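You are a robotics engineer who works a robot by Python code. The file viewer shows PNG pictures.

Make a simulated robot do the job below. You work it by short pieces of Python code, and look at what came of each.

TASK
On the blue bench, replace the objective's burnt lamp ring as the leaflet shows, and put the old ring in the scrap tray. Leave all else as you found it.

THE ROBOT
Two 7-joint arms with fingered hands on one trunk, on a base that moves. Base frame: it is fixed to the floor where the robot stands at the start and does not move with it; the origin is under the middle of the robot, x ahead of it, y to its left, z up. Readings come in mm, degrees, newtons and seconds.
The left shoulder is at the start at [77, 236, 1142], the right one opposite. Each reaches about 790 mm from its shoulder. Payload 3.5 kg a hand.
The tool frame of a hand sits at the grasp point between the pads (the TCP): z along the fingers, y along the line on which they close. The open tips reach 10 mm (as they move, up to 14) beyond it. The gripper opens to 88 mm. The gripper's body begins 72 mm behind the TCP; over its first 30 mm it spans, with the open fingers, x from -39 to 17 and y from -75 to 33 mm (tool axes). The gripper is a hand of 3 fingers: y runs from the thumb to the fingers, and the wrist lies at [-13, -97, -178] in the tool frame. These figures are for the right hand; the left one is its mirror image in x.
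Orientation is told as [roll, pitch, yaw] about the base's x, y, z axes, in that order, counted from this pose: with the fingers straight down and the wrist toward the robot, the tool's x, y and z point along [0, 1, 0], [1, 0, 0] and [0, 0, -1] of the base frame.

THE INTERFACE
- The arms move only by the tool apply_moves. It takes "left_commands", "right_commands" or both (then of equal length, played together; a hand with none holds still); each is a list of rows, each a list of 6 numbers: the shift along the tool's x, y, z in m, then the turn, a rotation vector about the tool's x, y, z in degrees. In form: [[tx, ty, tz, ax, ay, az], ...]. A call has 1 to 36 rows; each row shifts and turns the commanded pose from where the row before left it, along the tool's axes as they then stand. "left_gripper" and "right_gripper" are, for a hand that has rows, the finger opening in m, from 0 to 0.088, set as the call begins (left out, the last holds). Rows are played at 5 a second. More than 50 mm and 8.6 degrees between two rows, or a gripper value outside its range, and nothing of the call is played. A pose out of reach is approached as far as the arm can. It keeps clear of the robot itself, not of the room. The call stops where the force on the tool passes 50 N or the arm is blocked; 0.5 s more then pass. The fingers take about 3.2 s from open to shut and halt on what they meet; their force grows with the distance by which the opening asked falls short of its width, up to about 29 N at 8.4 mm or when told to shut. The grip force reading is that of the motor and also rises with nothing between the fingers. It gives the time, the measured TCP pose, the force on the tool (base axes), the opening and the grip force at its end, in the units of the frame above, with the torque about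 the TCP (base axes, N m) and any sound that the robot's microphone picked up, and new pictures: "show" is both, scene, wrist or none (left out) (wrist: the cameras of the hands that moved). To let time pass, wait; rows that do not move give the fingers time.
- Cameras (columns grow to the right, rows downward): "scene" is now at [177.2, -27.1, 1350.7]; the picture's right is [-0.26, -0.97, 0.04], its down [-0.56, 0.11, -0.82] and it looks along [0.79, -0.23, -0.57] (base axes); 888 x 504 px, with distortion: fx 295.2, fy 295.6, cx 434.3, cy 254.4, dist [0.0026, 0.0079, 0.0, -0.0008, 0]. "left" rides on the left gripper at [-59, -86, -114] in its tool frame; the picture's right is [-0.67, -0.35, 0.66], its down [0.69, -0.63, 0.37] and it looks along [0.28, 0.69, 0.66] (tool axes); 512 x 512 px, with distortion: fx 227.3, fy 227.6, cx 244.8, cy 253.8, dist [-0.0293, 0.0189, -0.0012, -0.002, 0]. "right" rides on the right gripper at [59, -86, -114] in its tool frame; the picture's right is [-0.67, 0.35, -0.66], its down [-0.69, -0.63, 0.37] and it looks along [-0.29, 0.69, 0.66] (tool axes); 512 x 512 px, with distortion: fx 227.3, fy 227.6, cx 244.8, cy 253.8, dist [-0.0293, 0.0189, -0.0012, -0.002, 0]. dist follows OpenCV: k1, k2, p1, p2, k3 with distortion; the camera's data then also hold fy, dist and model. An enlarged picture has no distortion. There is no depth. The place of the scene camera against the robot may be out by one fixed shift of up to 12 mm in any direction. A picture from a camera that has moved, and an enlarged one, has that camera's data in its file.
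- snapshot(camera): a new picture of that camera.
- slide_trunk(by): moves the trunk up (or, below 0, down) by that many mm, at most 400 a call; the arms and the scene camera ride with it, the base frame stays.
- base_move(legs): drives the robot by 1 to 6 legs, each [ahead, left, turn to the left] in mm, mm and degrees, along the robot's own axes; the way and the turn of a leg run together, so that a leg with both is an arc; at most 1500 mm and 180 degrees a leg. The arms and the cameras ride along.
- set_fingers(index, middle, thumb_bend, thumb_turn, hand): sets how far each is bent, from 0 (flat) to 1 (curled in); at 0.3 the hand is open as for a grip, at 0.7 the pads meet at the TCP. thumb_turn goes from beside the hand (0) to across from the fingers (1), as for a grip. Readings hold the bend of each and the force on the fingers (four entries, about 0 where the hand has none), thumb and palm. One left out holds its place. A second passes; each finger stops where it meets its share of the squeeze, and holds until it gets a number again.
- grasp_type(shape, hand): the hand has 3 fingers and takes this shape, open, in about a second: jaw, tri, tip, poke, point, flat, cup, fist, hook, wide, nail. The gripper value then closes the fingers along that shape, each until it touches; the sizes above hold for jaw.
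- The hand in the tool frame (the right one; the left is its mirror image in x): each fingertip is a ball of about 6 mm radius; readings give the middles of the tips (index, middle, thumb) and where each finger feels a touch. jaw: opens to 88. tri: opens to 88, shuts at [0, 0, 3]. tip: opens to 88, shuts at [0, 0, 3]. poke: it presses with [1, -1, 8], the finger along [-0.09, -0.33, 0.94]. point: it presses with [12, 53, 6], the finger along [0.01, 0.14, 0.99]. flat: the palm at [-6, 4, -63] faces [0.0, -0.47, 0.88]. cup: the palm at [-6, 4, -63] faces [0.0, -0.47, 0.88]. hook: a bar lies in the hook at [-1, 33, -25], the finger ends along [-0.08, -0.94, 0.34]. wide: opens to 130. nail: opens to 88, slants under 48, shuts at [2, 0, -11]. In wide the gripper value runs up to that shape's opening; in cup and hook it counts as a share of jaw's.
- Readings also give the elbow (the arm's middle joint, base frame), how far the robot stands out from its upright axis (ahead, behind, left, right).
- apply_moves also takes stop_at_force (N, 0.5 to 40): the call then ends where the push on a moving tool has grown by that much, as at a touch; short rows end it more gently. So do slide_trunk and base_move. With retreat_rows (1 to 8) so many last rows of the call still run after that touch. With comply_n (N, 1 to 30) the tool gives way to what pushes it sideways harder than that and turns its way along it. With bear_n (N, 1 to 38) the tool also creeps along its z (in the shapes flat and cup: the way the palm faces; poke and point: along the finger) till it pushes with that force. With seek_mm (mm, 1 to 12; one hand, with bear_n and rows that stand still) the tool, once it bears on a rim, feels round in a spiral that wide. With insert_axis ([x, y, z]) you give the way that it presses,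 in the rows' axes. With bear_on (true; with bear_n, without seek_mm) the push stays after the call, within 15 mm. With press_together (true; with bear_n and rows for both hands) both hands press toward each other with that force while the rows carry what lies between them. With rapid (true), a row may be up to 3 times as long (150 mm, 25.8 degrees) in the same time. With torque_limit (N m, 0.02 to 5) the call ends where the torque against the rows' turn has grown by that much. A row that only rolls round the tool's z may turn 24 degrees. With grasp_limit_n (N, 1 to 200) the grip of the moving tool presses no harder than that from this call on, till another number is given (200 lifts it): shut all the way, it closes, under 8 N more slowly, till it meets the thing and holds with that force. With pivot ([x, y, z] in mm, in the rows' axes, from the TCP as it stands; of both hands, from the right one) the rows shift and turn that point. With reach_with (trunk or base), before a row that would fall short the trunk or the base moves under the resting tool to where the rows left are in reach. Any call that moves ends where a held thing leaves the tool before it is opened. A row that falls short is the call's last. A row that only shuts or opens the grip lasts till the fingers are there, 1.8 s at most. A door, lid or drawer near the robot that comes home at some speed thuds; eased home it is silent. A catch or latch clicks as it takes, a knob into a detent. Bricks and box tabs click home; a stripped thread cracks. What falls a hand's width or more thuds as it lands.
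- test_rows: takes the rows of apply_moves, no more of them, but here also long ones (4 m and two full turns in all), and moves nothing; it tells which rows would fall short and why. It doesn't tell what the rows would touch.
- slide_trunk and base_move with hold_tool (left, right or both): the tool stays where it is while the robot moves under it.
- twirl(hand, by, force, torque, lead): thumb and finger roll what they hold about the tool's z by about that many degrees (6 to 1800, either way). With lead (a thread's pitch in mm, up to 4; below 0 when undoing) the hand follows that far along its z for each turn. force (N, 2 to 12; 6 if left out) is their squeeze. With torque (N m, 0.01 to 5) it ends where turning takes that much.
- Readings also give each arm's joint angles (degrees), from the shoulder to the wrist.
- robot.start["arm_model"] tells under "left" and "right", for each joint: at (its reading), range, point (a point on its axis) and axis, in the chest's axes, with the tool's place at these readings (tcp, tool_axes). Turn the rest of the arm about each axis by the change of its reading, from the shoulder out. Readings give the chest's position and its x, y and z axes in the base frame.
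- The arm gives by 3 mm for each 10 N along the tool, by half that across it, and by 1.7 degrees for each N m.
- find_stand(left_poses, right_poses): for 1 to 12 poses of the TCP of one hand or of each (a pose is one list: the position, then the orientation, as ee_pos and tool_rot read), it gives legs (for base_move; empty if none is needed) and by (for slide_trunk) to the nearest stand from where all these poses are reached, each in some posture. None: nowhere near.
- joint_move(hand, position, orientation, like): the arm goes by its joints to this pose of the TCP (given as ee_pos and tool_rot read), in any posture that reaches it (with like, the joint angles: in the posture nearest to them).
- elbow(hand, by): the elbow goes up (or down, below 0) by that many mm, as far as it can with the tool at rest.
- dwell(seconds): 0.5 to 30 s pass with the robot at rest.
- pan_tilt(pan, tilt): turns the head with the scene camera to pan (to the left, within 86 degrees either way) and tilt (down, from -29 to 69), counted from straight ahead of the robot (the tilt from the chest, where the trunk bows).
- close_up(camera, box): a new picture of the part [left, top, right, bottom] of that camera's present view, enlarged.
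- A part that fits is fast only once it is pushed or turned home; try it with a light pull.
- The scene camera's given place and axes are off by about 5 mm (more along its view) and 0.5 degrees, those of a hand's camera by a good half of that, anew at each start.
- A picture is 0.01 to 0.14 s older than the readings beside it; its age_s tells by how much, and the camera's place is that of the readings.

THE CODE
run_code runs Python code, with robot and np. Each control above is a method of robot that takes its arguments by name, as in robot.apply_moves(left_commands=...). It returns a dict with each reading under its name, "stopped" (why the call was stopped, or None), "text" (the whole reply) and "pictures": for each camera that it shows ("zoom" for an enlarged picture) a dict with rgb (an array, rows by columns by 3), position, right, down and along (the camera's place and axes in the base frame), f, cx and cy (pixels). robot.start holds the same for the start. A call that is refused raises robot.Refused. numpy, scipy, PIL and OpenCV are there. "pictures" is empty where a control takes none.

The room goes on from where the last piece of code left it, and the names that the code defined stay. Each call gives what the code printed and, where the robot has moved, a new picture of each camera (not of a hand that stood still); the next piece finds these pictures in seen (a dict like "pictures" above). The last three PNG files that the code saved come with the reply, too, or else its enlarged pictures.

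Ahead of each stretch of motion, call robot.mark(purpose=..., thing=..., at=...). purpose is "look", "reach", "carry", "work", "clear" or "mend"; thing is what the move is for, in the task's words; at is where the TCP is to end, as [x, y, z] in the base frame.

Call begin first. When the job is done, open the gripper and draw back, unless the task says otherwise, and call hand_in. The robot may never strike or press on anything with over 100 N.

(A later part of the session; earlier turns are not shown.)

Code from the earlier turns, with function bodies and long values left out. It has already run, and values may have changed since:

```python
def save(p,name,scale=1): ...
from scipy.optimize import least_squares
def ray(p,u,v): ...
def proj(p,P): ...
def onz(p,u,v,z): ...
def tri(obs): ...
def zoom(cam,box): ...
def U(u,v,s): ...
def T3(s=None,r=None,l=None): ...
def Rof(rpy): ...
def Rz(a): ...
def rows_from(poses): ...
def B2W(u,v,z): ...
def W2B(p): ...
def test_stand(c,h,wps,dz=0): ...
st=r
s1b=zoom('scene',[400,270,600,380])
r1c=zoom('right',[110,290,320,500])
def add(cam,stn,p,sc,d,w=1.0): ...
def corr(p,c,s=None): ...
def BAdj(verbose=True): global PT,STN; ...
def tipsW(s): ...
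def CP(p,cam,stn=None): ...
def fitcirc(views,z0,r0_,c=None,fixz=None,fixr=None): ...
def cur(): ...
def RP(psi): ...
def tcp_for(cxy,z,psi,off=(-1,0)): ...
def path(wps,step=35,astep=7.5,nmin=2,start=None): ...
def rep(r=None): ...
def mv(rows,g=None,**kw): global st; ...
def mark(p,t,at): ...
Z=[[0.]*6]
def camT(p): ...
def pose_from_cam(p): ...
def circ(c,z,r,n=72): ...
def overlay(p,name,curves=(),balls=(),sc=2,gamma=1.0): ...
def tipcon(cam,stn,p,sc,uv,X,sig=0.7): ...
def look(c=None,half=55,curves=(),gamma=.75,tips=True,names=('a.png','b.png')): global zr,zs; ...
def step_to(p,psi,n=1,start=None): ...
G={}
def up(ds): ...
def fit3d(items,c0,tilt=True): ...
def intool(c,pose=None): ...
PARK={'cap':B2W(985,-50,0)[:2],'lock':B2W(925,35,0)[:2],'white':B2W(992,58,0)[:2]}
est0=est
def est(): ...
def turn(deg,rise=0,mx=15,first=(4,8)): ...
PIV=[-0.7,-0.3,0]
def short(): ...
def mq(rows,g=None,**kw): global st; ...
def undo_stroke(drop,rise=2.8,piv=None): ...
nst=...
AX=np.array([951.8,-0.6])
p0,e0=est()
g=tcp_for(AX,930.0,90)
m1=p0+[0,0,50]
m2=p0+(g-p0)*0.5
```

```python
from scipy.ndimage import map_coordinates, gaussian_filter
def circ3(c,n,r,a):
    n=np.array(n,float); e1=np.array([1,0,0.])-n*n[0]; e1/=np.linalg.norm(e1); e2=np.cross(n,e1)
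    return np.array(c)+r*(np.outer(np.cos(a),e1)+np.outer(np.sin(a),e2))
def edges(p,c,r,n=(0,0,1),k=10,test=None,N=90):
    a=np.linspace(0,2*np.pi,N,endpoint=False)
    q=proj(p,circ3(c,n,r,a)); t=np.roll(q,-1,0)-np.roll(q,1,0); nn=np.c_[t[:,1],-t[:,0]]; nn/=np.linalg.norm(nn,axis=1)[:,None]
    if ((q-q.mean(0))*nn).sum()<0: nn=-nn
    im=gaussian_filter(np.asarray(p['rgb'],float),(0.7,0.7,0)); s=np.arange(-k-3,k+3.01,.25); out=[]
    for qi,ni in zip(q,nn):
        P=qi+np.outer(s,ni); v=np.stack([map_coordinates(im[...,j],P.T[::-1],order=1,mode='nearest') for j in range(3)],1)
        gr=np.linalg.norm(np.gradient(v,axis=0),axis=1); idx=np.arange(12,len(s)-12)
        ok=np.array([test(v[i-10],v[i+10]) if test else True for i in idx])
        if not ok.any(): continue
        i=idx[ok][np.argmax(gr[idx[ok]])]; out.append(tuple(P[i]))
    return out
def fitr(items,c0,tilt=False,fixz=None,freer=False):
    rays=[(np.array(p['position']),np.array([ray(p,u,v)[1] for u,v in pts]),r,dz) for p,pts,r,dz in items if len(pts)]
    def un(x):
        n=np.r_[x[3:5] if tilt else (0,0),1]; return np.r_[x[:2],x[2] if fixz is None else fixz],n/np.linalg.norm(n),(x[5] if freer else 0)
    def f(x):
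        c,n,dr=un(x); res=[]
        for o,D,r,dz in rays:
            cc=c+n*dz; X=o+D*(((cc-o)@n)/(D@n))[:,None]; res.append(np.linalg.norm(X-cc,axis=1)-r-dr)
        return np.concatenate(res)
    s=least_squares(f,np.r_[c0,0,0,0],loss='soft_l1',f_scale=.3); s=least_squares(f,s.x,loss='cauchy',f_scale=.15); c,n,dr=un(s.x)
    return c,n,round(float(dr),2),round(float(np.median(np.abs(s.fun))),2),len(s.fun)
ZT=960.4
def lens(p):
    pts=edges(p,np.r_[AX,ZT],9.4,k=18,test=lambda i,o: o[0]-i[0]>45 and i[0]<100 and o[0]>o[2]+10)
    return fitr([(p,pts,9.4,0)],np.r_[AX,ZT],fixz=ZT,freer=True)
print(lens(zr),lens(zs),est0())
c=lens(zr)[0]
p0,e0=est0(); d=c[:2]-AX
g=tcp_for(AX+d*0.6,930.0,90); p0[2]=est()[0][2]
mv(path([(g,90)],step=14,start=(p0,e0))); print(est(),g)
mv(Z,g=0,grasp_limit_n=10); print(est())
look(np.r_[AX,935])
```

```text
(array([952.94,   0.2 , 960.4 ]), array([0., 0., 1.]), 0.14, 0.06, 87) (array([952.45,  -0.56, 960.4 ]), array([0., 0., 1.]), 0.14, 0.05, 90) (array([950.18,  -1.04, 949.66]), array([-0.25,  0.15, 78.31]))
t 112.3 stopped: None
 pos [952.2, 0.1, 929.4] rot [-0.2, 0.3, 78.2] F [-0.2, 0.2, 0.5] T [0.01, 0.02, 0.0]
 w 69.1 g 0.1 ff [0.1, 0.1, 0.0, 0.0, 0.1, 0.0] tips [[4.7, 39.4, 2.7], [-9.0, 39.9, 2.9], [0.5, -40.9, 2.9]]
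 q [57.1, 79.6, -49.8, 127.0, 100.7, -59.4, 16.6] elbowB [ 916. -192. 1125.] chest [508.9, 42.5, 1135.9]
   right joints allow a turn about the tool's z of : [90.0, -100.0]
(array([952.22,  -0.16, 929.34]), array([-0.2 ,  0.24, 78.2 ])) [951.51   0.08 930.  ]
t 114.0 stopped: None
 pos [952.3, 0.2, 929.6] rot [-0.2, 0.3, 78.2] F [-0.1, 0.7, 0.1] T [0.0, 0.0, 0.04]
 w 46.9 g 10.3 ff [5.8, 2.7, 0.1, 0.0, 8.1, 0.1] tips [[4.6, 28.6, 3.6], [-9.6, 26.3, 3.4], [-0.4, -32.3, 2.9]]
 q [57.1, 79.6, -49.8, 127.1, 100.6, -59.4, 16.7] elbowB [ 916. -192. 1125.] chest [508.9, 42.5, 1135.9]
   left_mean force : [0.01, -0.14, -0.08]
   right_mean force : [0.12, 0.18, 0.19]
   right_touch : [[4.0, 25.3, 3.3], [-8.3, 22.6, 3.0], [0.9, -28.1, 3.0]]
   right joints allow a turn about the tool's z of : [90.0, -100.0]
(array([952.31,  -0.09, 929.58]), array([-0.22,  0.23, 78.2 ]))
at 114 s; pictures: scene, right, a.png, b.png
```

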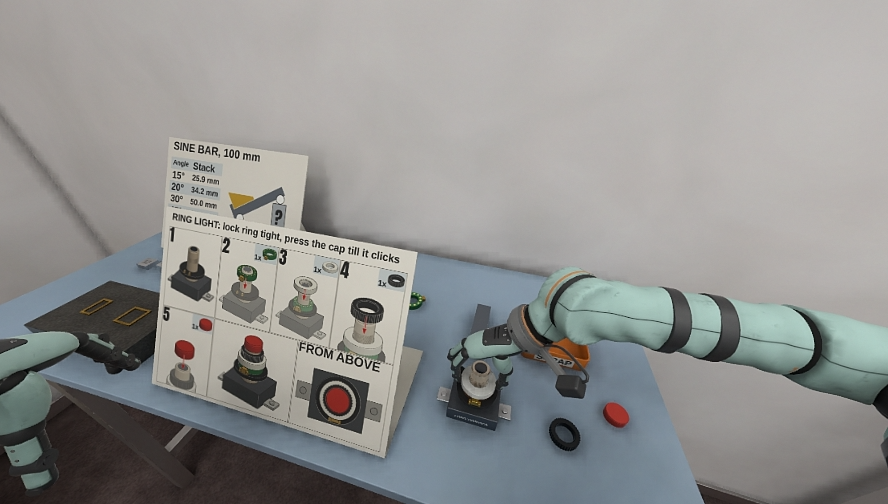

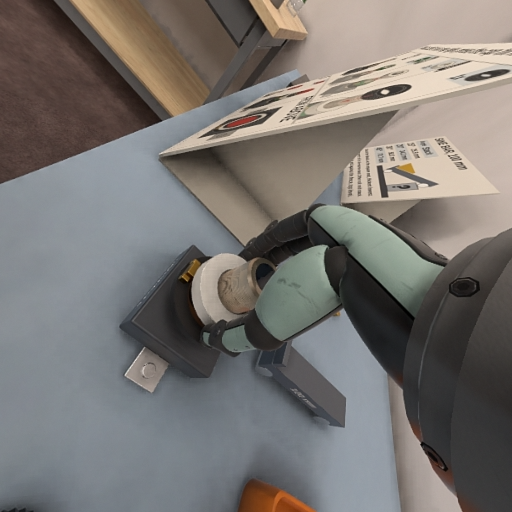

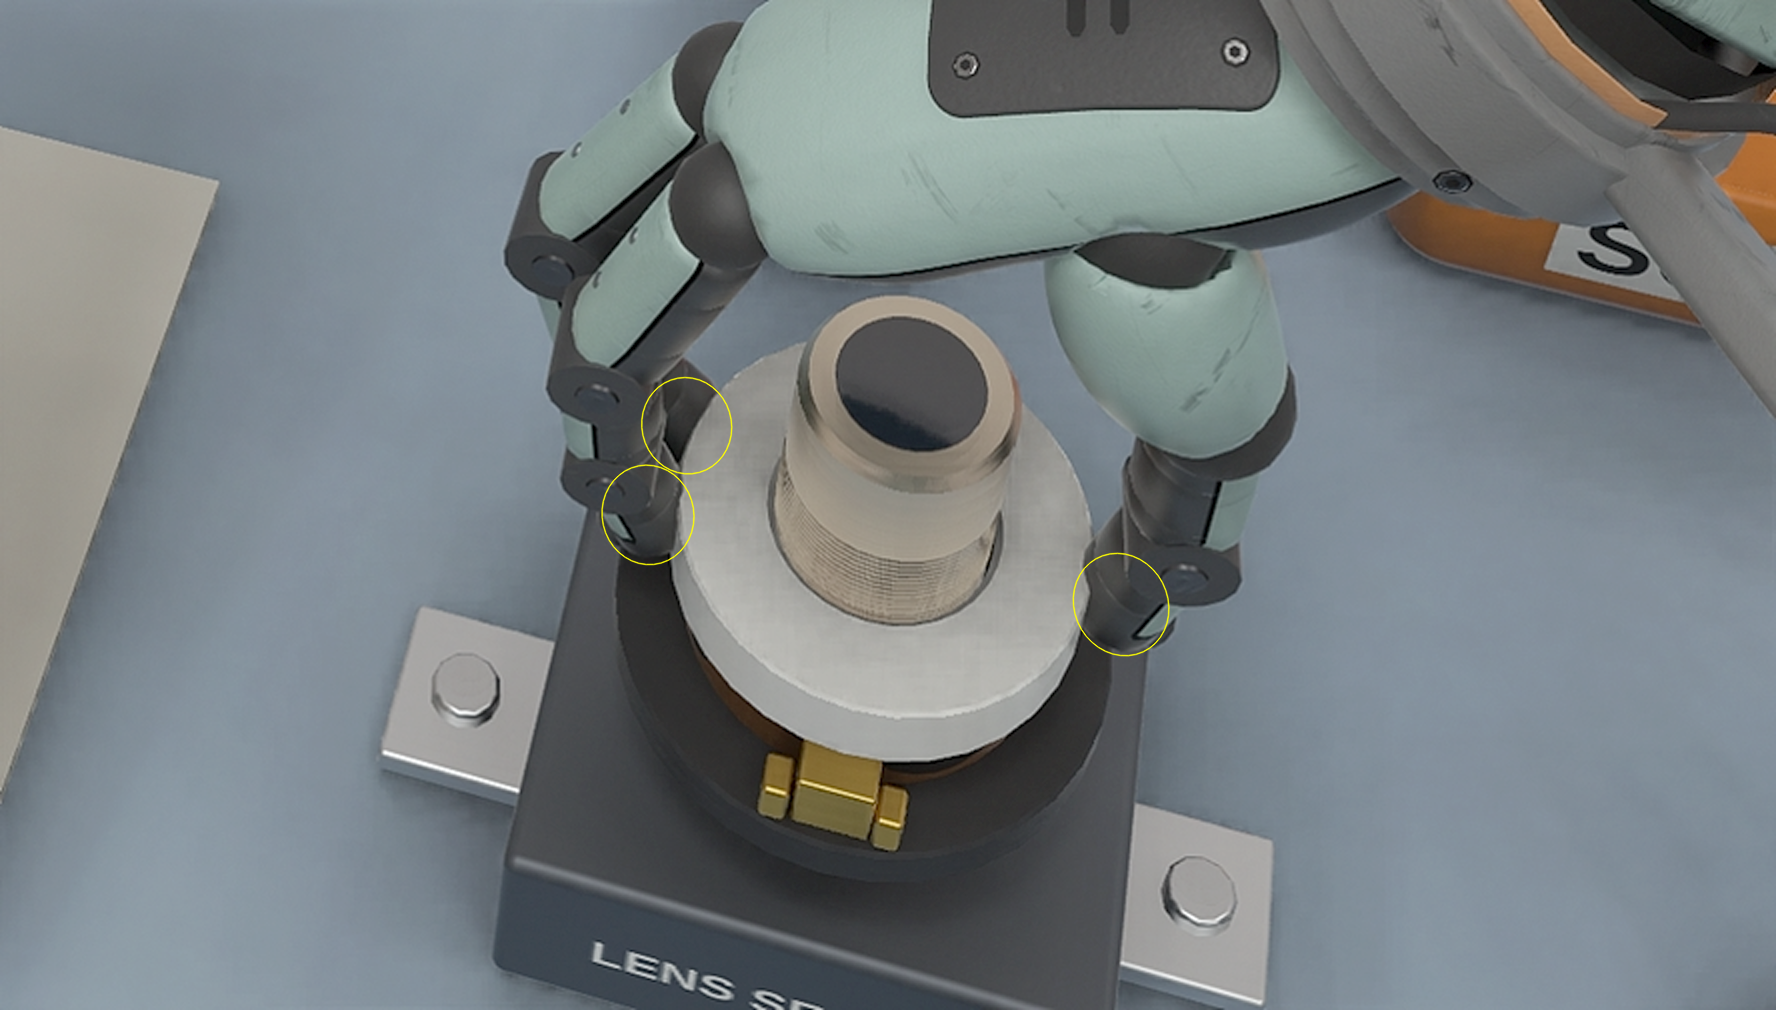

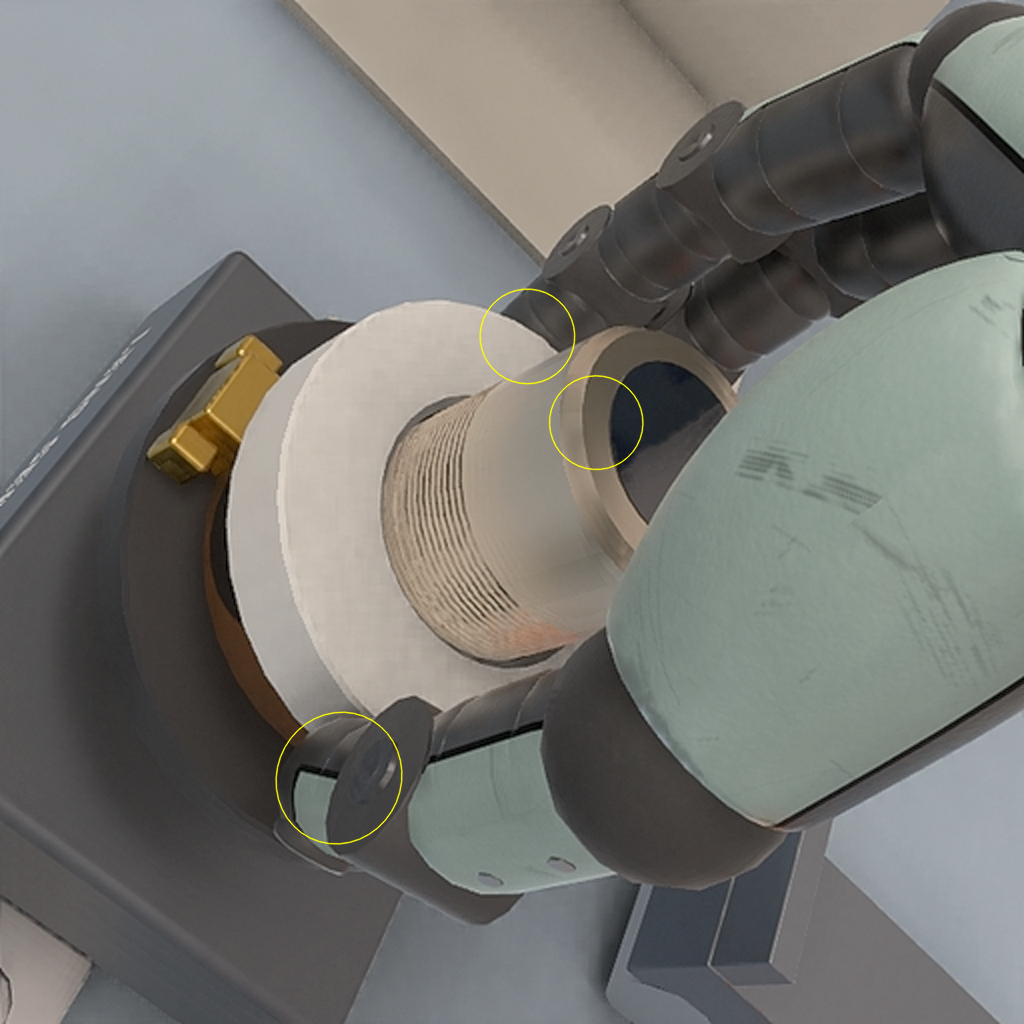

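```python
G['white0']=dict(st=st,pose=est(),zs=zs,zr=zr)
def upw(ds):
    v=Rof(est()[1]).T@[0,0,1.]; return [[*(float(x) for x in v*d/1000),0,0,0] for d in ds]
PARK['white']=B2W(993,62,0)[:2]
g=tcp_for(PARK['white'],876,90)
mark('carry','white diffuser ring',g-[0,0,6])
mv(upw([3]+[5]*9+[4]),stop_at_force=5)
if st['stopped'] is None and st['right_grasp_force']>5:
    p0,e0=est(); look(np.r_[AX,965],names=('c.png','d.png')); G['whiteup']=dict(st=st,pose=est(),zs=zs,zr=zr)
    mid=p0+(g-p0)*0.55; mid[2]=980
    m2=g+(p0-g)*0.03; m2[2]=915
    mv(path([(mid,90),(m2,90),(g,90)],step=36,start=(p0,e0))); print(est(),g)
    if st['stopped'] is None and st['right_grasp_force']>3:
        mv(up([-2]+[-1.5]*6),stop_at_force=2.5); print(est())
look()
```

```text
t 116.6 stopped: None
 pos [953.1, 0.8, 980.1] rot [-0.2, 0.1, 78.7] F [0.3, -0.4, -0.8] T [-0.03, 0.0, -0.03]
 w 46.8 g 10.4 ff [6.2, 3.4, 0.0, 0.0, 9.4, 0.0] tips [[4.6, 28.6, 3.6], [-9.6, 26.3, 3.4], [-1.2, -31.4, 2.3]]
 q [63.5, 82.5, -47.3, 127.4, 110.8, -64.3, 17.5] elbowB [ 915. -192. 1150.] chest [508.9, 42.5, 1136.0]
   right_touch : [[3.7, 25.0, 3.4], [-9.4, 22.5, 3.2], [-0.5, -28.3, 2.3]]
   right joints allow a turn about the tool's z of : [100.0, -80.0]
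t 118.6 stopped: None
 pos [982.0, -137.0, 878.6] rot [0.1, -0.1, 78.3] F [0.4, 0.4, 0.1] T [0.0, 0.01, 0.02]
 w 46.8 g 10.4 ff [6.5, 3.4, 0.0, 0.0, 9.3, 0.0] tips [[4.6, 28.6, 3.6], [-9.6, 26.3, 3.4], [-1.2, -31.4, 2.3]]
 q [37.7, 97.5, -48.1, 117.1, 126.0, -42.7, -32.5] elbowB [ 858. -258. 1167.] chest [509.9, 41.0, 1134.5]
   right_touch : [[4.0, 25.2, 3.3], [-9.1, 23.3, 3.3], [0.0, -28.6, 3.0]]
   right joints allow a turn about the tool's z of : [10.0, -230.0]
(array([ 982.76, -136.61,  878.14]), array([ 0.13, -0.09, 78.33])) [ 984.45 -137.02  876.  ]
t 120.5 stopped: stopped in row 7 (right hand): the force on the tool changed by as much as was asked; the commanded pose now lies on the row's line, as far along as the tool got
 pos [983.0, -137.1, 869.5] rot [0.1, -0.1, 78.3] F [-0.2, 0.0, 0.5] T [-0.01, -0.03, -0.02]
 w 46.6 g 10.0 ff [6.5, 3.4, 0.1, 0.1, 9.5, 0.1] tips [[4.6, 28.6, 3.6], [-9.6, 26.3, 3.4], [-1.2, -31.4, 2.3]]
 q [37.1, 96.5, -48.3, 116.5, 125.0, -42.2, -32.8] elbowB [ 860. -260. 1160.] chest [510.0, 41.0, 1134.4]
   right_touch : [[3.5, 23.9, 3.0], [-8.5, 22.4, 3.0], [0.2, -28.8, 2.0]]
   right joints allow a turn about the tool's z of : [10.0, -230.0]
   stopped in row 7 (right hand) : the force on the tool changed by as much as was asked; the commanded pose now lies on the row's line, as far along as the tool got
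(array([ 983.78, -136.8 ,  869.57]), array([ 0.15, -0.06, 78.31]))
at 121 s; pictures: scene, right, d.png, a.png, b.png
```

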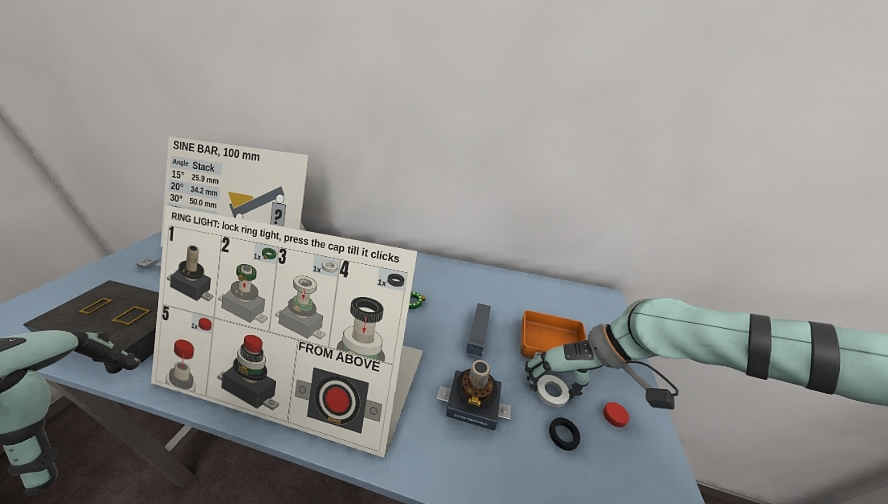

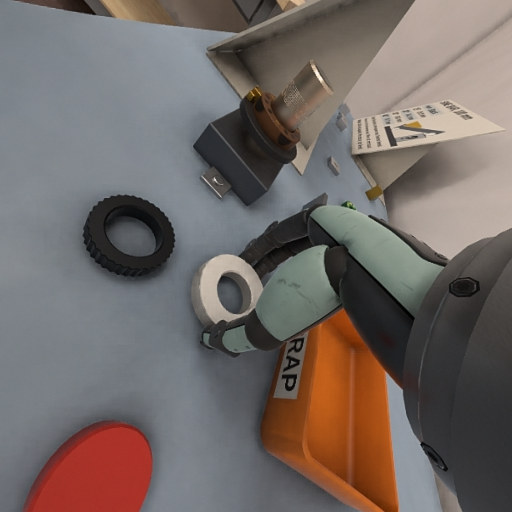

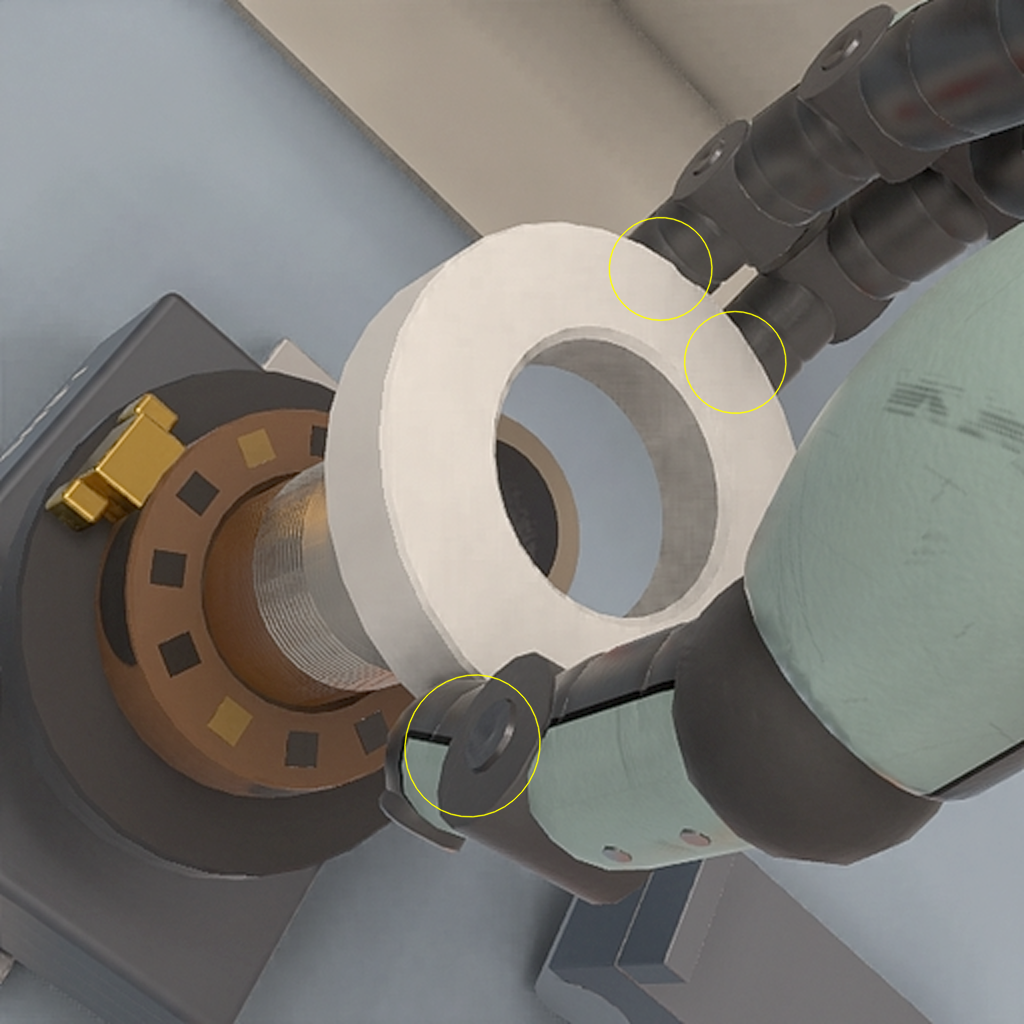

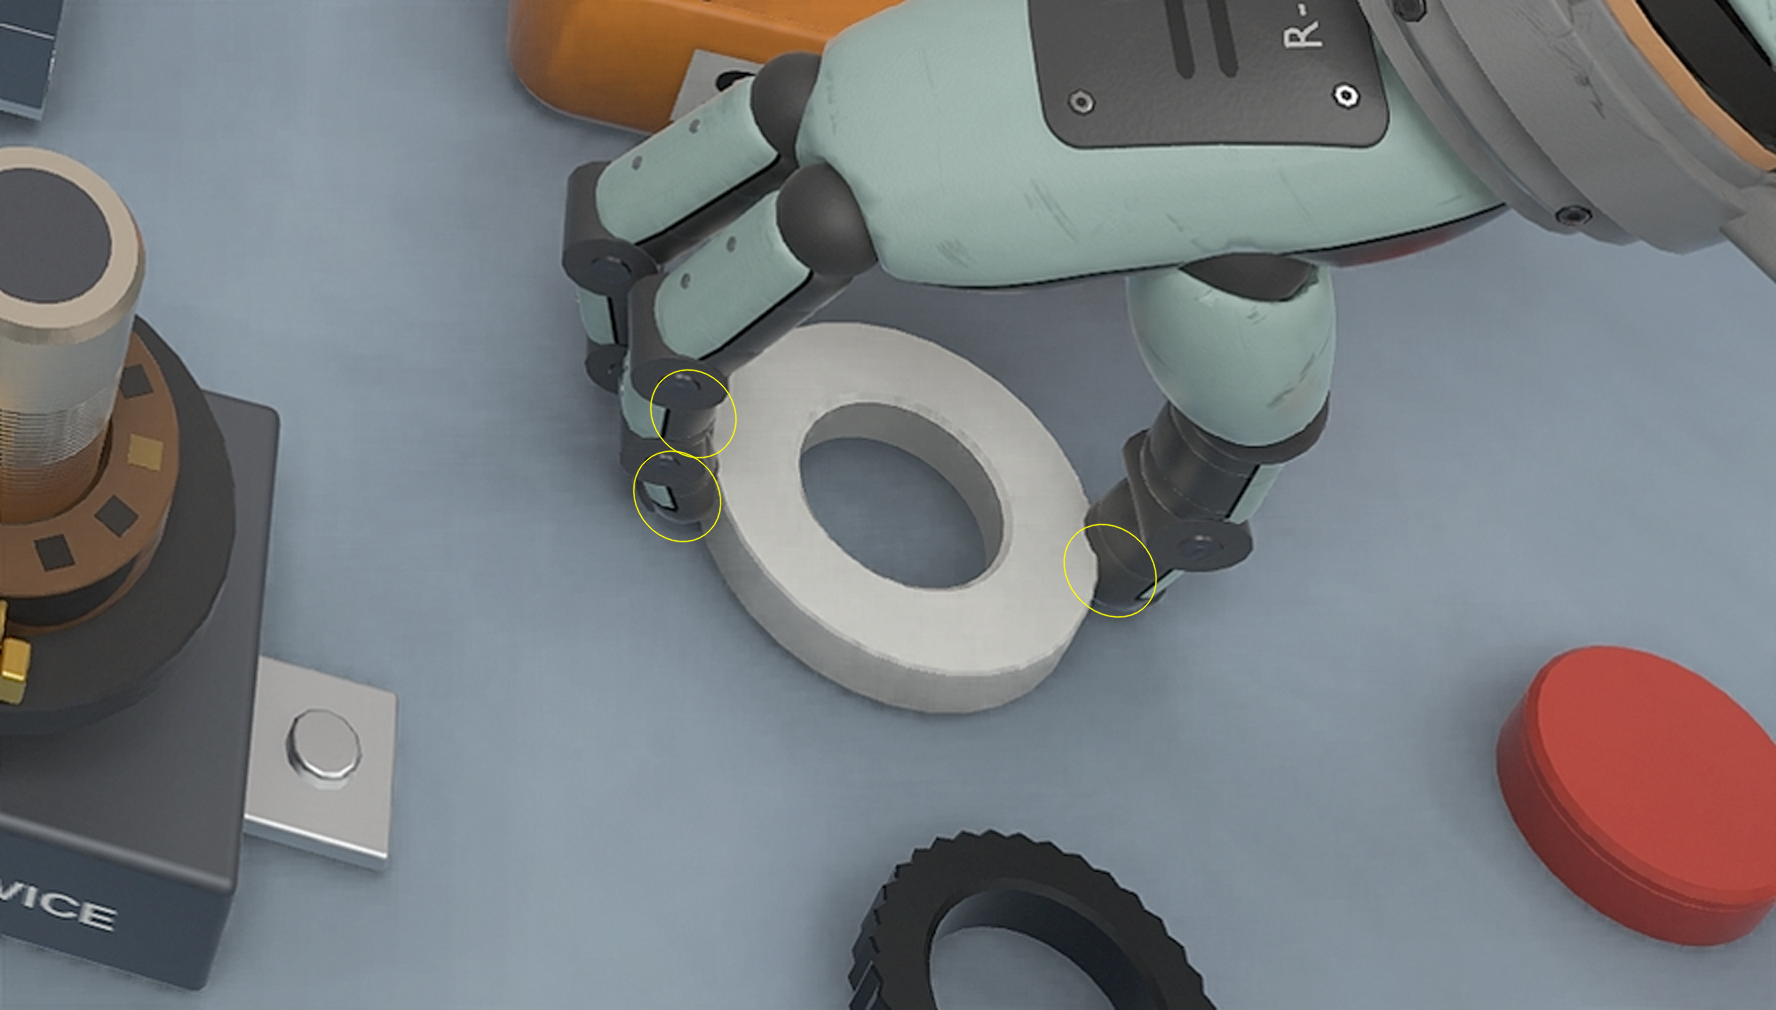

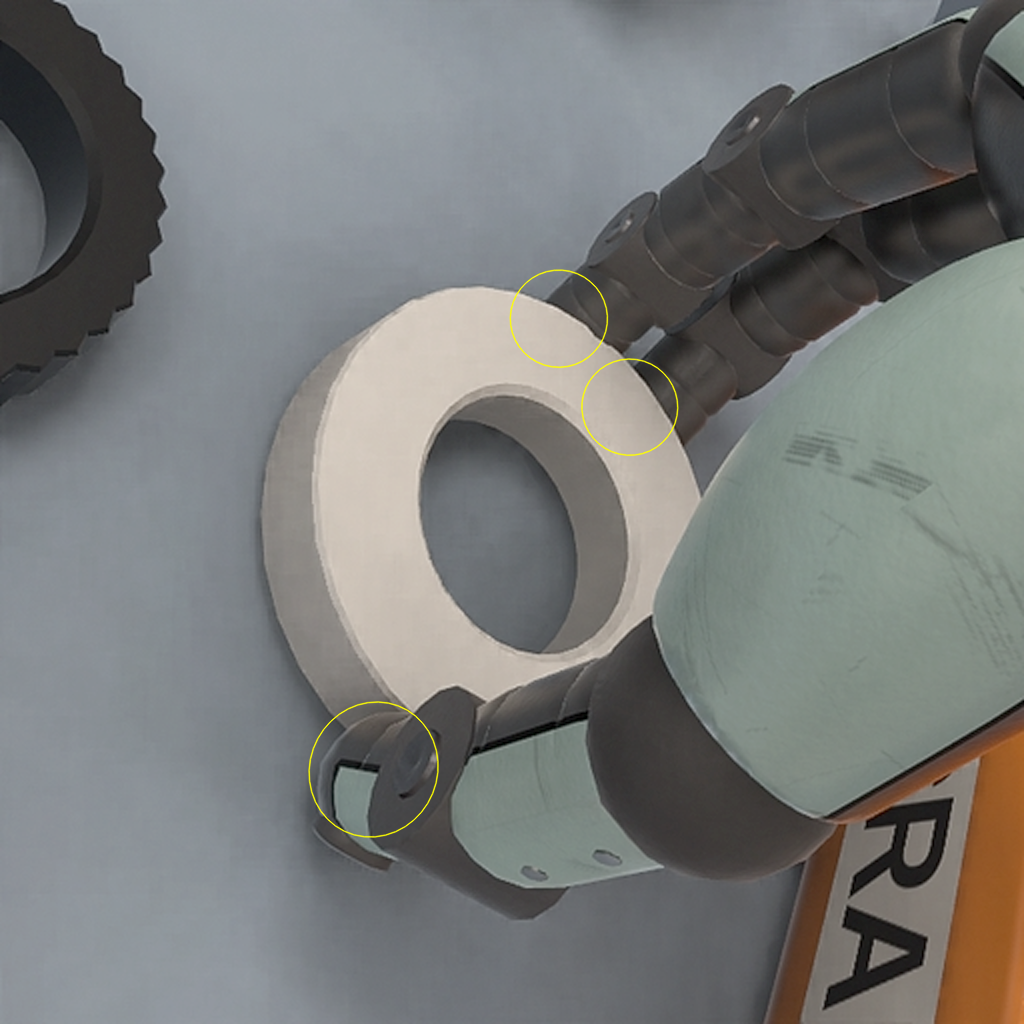

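```python
G['white_down']=dict(st=st,pose=est(),zs=zs,zr=zr)
AX=np.array([952.0,-0.7])
p0,e0=est()
mark('clear','white diffuser ring',p0+[0,0,50])
mq(Z,g=67)
p0,e0=est(); g=tcp_for(AX,920.3,90,(-1,-0.7))
mark('reach','burnt lamp ring',g)
m1=p0+[0,0,55]; m2=p0+(g-p0)*0.45; m2[2]=980
mv(path([(m1,90),(m2,90),(np.r_[g[:2],978],90),(np.r_[g[:2],945],90)],step=36,start=(p0,e0))); print(est(),g)
look(np.r_[AX,935],names=('c.png','d.png')); L_=lens(zr); print(L_,lens(zs))
assert L_[3]<0.2 and L_[4]>40
p0,e0=est0(); d=L_[0][:2]-AX; p0[2]=est()[0][2]
g=tcp_for(AX+d*0.6,920.4,90,(-1,-0.7))
mv(path([(g,90)],step=12,start=(p0,e0))); print(est(),g)
if np.linalg.norm(st['right_force'])<3:
    mv(Z,g=0,grasp_limit_n=10); print(est())
look(np.r_[AX,930])
```

```text
t 122.0 None [ 983.67 -136.81  869.13] F [-0.16, -0.26, 0.67] Tz -0.01 w 70.6 g 0.1 
t 124.3 stopped: None
 pos [951.5, 0.2, 944.3] rot [0.1, 0.0, 78.3] F [0.1, -0.8, 0.3] T [-0.04, 0.0, 0.01]
 w 68.3 g 0.1 ff [0.0, 0.0, 0.1, 0.1, 0.0, 0.1] tips [[4.3, 38.9, 3.8], [-9.4, 40.1, 3.3], [0.6, -39.9, 3.4]]
 q [58.4, 80.8, -48.3, 127.6, 104.1, -60.7, 16.8] elbowB [ 913. -195. 1130.] chest [510.0, 41.5, 1134.4]
   right joints allow a turn about the tool's z of : [90.0, -90.0]
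(array([951.1 ,   0.54, 944.18]), array([ 0.17, -0.07, 78.3 ])) [951.16   0.19 920.3 ]
(array([952.74,   0.1 , 960.4 ]), array([0., 0., 1.]), 0.13, 0.05, 69) (array([952.36,  -0.58, 960.4 ]), array([0., 0., 1.]), 0.13, 0.04, 90)
t 125.4 stopped: None
 pos [951.7, -2.2, 921.2] rot [-0.1, 0.0, 78.9] F [-0.1, 0.3, -0.1] T [-0.01, 0.0, 0.03]
 w 68.3 g 0.0 ff [0.0, 0.0, 0.1, 0.0, 0.0, 0.0] tips [[4.3, 38.9, 3.8], [-9.4, 40.1, 3.3], [0.6, -39.9, 3.4]]
 q [55.4, 79.4, -49.3, 126.9, 100.0, -58.5, 15.0] elbowB [ 913. -196. 1116.] chest [510.0, 41.5, 1134.4]
   right joints allow a turn about the tool's z of : [90.0, -100.0]
(array([951.88,  -1.4 , 921.12]), array([-0.13, -0.09, 78.88])) [951.6    0.67 920.4 ]
t 127.5 stopped: None
 pos [952.1, -2.1, 921.1] rot [-0.2, 0.0, 78.9] F [0.9, 1.8, 0.6] T [-0.01, -0.03, 0.01]
 w 40.0 g 10.0 ff [6.2, 4.9, 0.0, 0.0, 9.1, 0.2] tips [[5.5, 25.8, 2.7], [-9.8, 24.7, 3.1], [-0.8, -27.4, 3.0]]
 q [55.3, 79.4, -49.3, 126.9, 100.0, -58.4, 14.9] elbowB [ 913. -196. 1116.] chest [510.1, 43.7, 1135.3]
   left_mean force : [0.09, 0.02, -0.06]
   right_mean force : [0.03, 0.49, 0.33]
   right_touch : [[4.4, 23.8, 2.5], [-8.8, 21.3, 4.2], [0.7, -24.5, 2.5]]
   right joints allow a turn about the tool's z of : [90.0, -100.0]
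(array([952.26,  -1.31, 920.99]), array([-0.2 , -0.08, 78.9 ]))
at 127 s; pictures: scene, right, d.png, a.png, b.png
```

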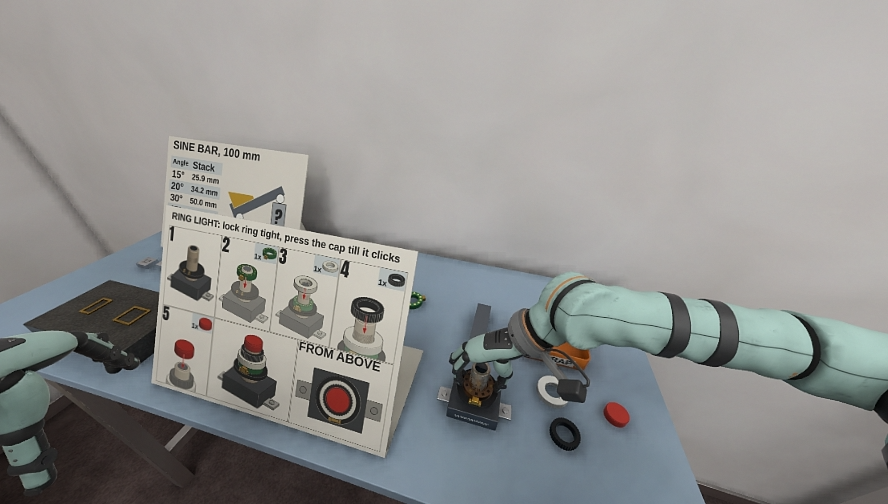

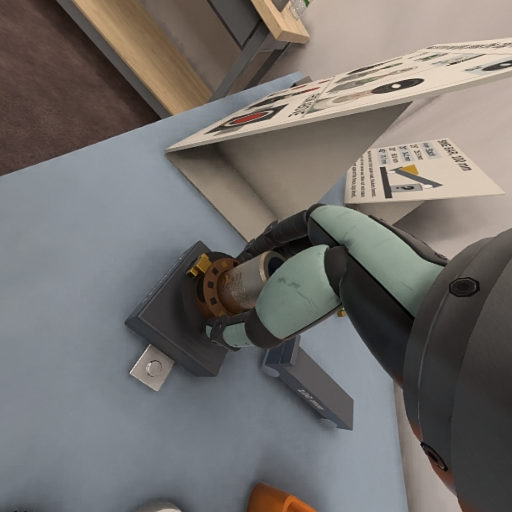

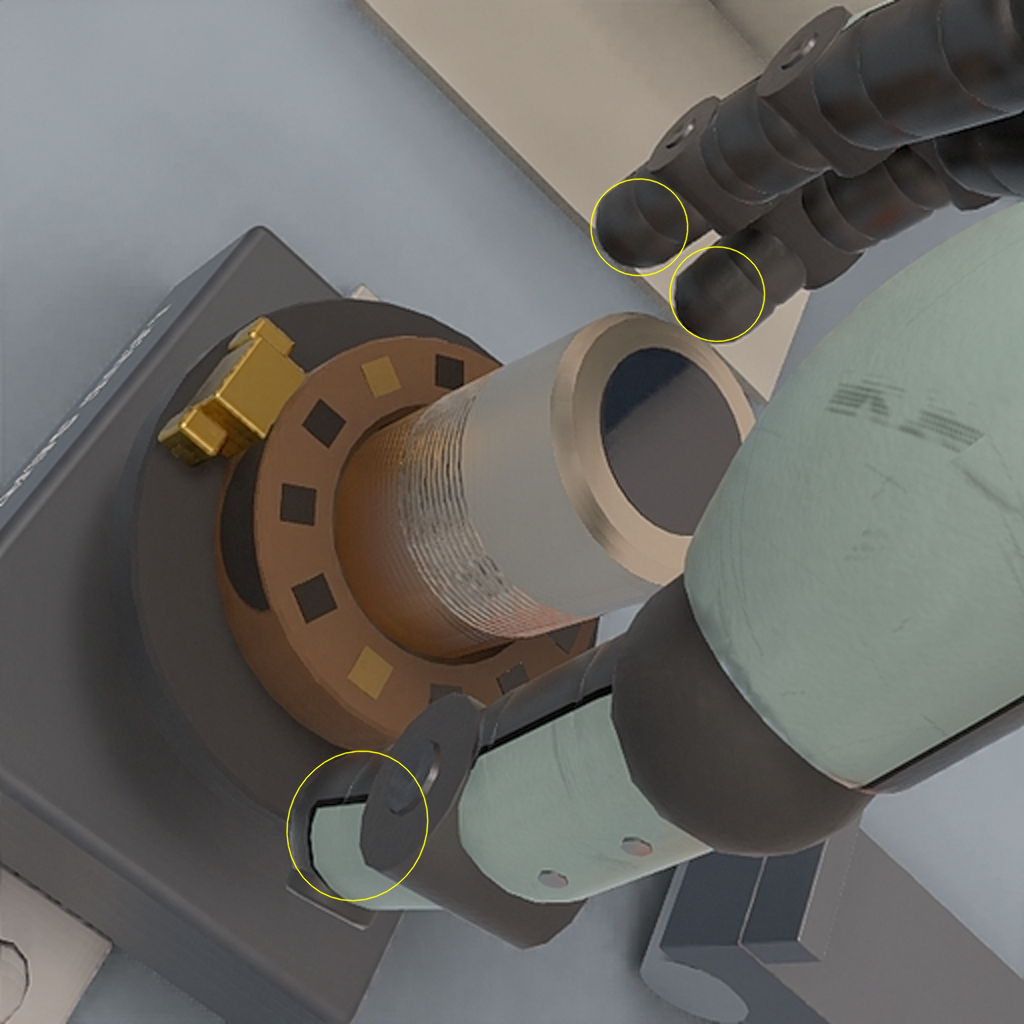

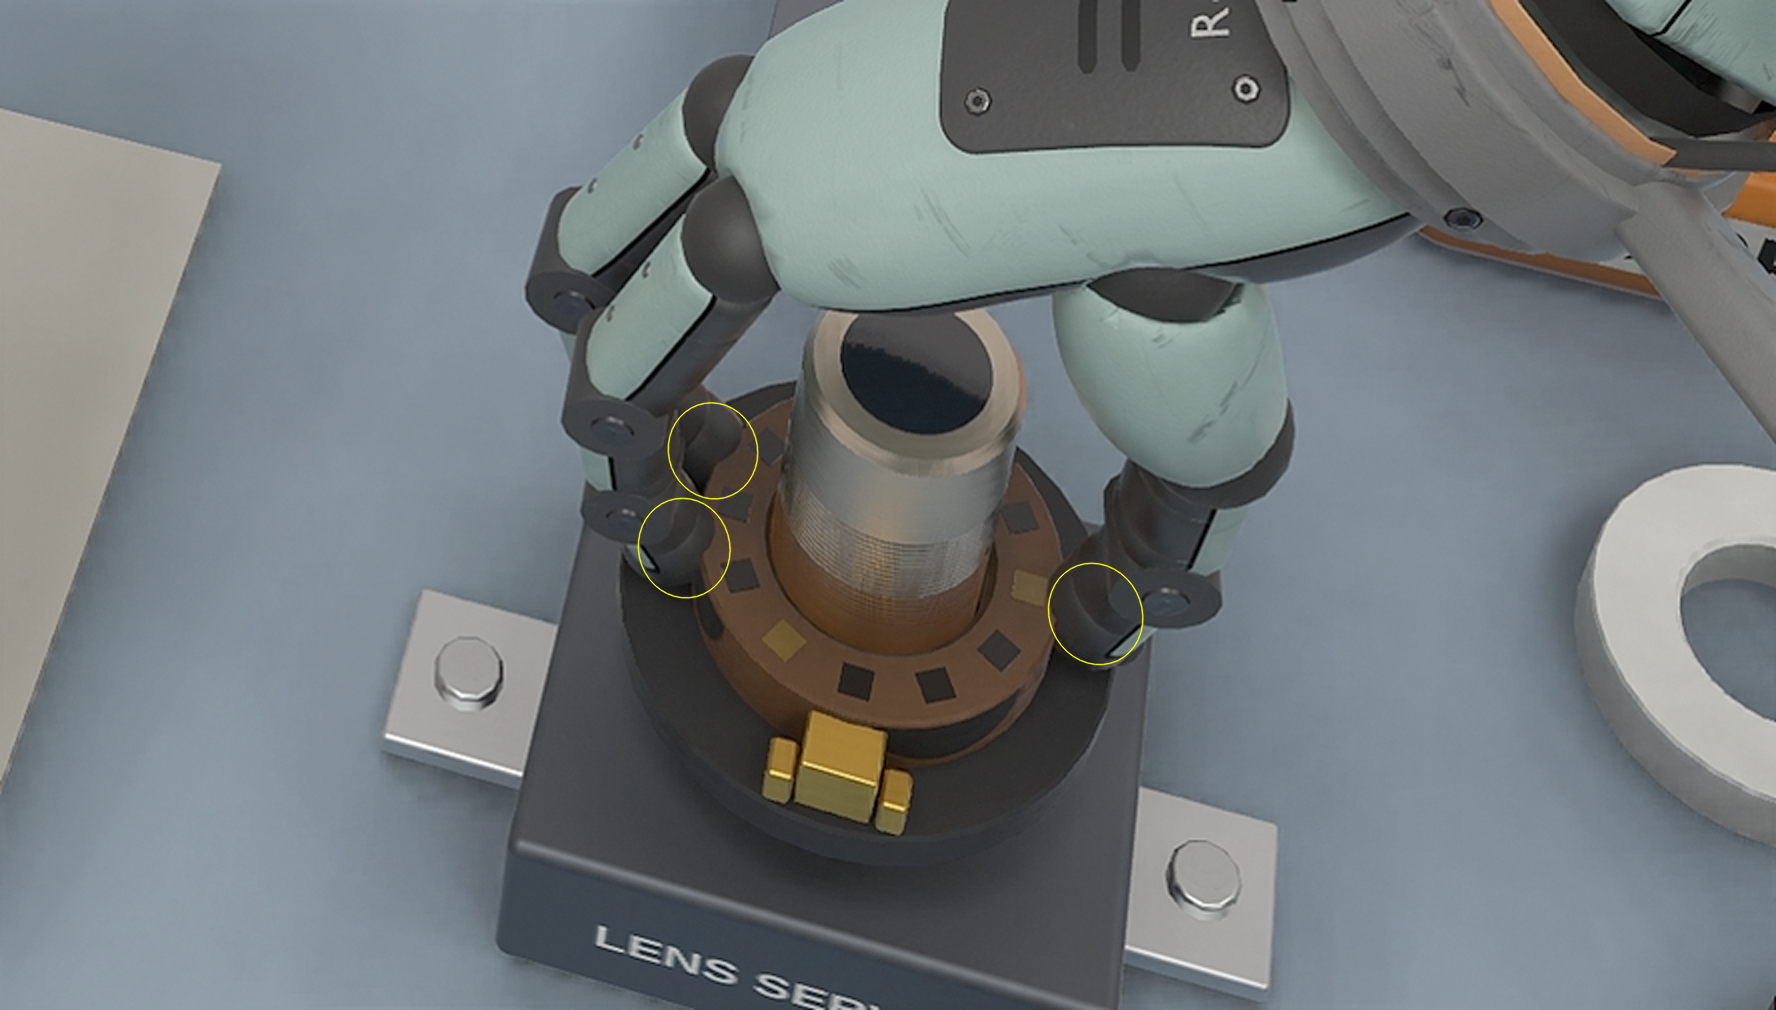

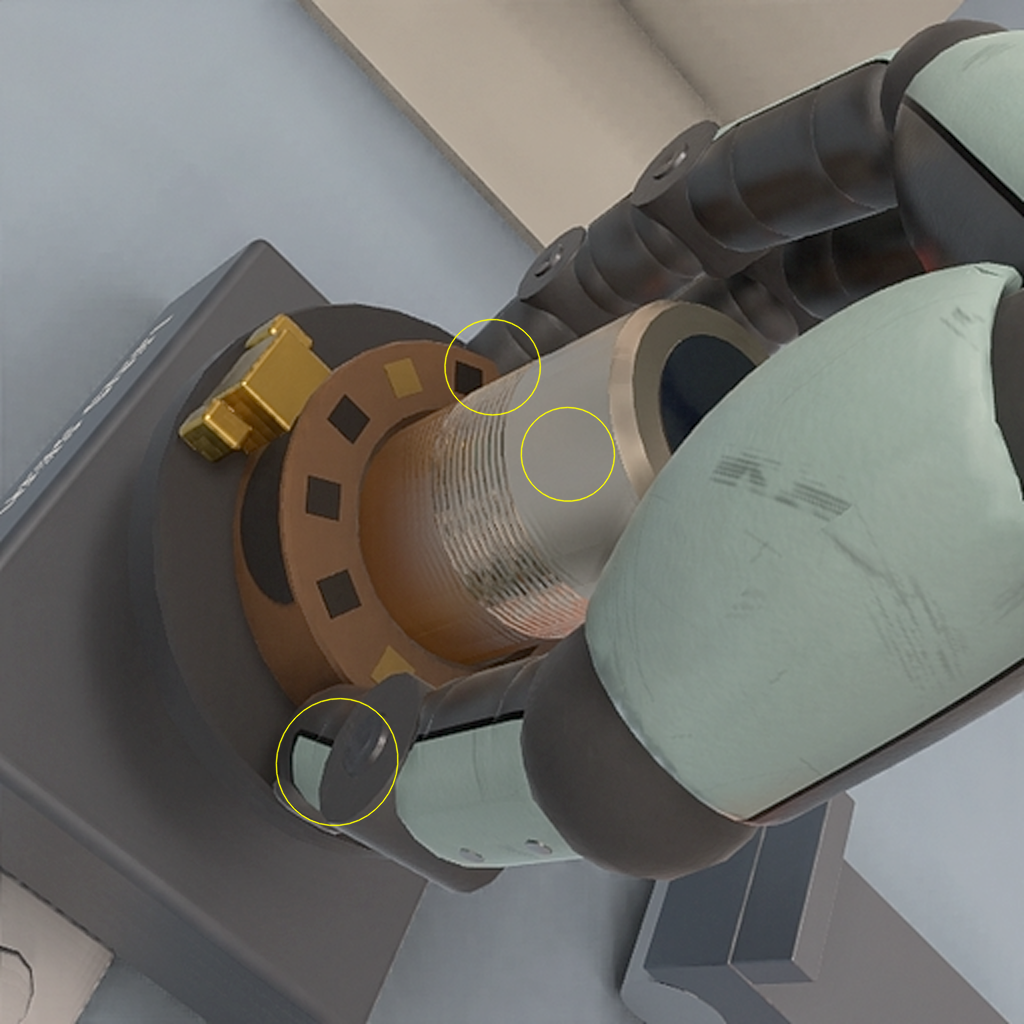

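```python
G['old0']=dict(st=st,pose=est(),zs=zs,zr=zr)
cs=CP(s1b,'scene','s1'); cr=CP(r1c,'right','r1')
cor=[W2B(tri([(cs,*U(*a,2)),(cr,*U(*b,2))])[0]) for a,b in [((1118,388),(634,340)),((1605,492),(777,680)),((1665,803),(577,962)),((1114,682),(410,530))]]
print(np.array(cor)); TC=np.mean(cor,0); print(TC)
g=B2W(TC[0]+2,TC[1]-2,880)
mark('carry','burnt lamp ring',g-[0,0,7])
mv(upw([3]+[5]*11+[3]),stop_at_force=5)
if st['stopped'] is None and st['right_grasp_force']>5 and st['right_gripper_width']>33:
    p0,e0=est(); look(np.r_[AX,965],names=('c.png','d.png')); G['oldup']=dict(st=st,pose=est(),zs=zs,zr=zr)
    mid=p0+(g-p0)*0.5; mid[2]=980
    m2=g+(p0-g)*0.02; m2[2]=925
    mv(path([(mid,90),(m2,90),(g,90)],step=38,start=(p0,e0))); print(est(),g)
    if st['stopped'] is None and st['right_grasp_force']>3:
        mv(up([-2,-2]+[-1.5]*6),stop_at_force=2.5); print(est())
look(half=70)
```

```text
[[1143.39  113.36  896.99]
 [1145.95    1.92  894.58]
 [1056.07    1.87  895.63]
 [1056.89  111.52  892.8 ]]
[1100.58   57.17  895.  ]
t 130.4 stopped: None
 pos [952.6, 0.1, 982.4] rot [-0.2, 0.0, 78.9] F [0.0, -0.1, -0.3] T [0.01, 0.04, 0.03]
 w 39.9 g 10.2 ff [5.7, 4.5, 0.0, 0.0, 9.7, 0.0] tips [[5.5, 25.8, 2.7], [-8.7, 26.0, 3.2], [0.0, -28.7, 1.5]]
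 q [63.1, 82.8, -46.4, 127.5, 111.3, -64.4, 17.1] elbowB [ 914. -194. 1150.] chest [509.9, 43.4, 1135.3]
   right_touch : [[4.9, 21.9, 2.5], [-8.6, 20.9, 3.3], [1.0, -24.3, 1.8]]
   right joints allow a turn about the tool's z of : [100.0, -80.0]
t 132.6 stopped: None
 pos [1091.7, -166.8, 879.7] rot [0.0, 0.1, 78.6] F [0.1, 0.0, -0.1] T [0.01, 0.01, 0.0]
 w 39.8 g 10.4 ff [5.7, 4.6, 0.1, 0.0, 9.6, 0.0] tips [[5.5, 25.8, 2.7], [-8.7, 26.0, 3.2], [0.0, -27.4, 3.2]]
 q [44.1, 82.2, -42.7, 87.4, 135.1, -66.2, -38.7] elbowB [ 894. -224. 1109.] chest [508.2, 42.1, 1137.5]
   right_touch : [[4.5, 22.4, 2.8], [-7.7, 20.3, 3.3], [1.2, -23.6, 3.1]]
   right joints allow a turn about the tool's z of : [140.0, -70.0]
(array([1091.19, -167.43,  879.94]), array([ 0.  ,  0.17, 78.53])) [1091.44 -165.76  880.  ]
t 134.3 stopped: stopped in row 6 (right hand): the force on the tool changed by as much as was asked; the commanded pose now lies on the row's line, as far along as the tool got
 pos [1091.8, -168.6, 875.2] rot [0.0, 0.1, 78.5] F [0.3, -0.4, 0.1] T [0.02, -0.02, -0.01]
 w 40.0 g 9.7 ff [5.8, 4.3, 0.1, 0.1, 9.6, 0.0] tips [[5.5, 25.8, 2.7], [-9.8, 23.8, 3.0], [2.3, -28.6, 3.3]]
 q [43.7, 81.7, -42.6, 87.1, 134.6, -65.8, -39.1] elbowB [ 895. -223. 1104.] chest [508.2, 42.1, 1137.5]
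   right_touch : [[4.3, 22.0, 3.0], [-7.3, 21.3, 2.8], [1.5, -24.7, 3.6]]
   right joints allow a turn about the tool's z of : [140.0, -80.0]
   stopped in row 6 (right hand) : the force on the tool changed by as much as was asked; the commanded pose now lies on the row's line, as far along as the tool got
(array([1091.41, -168.25,  874.97]), array([ 0.01,  0.14, 78.47]))
at 134 s; pictures: scene, right, d.png, a.png, b.png
```

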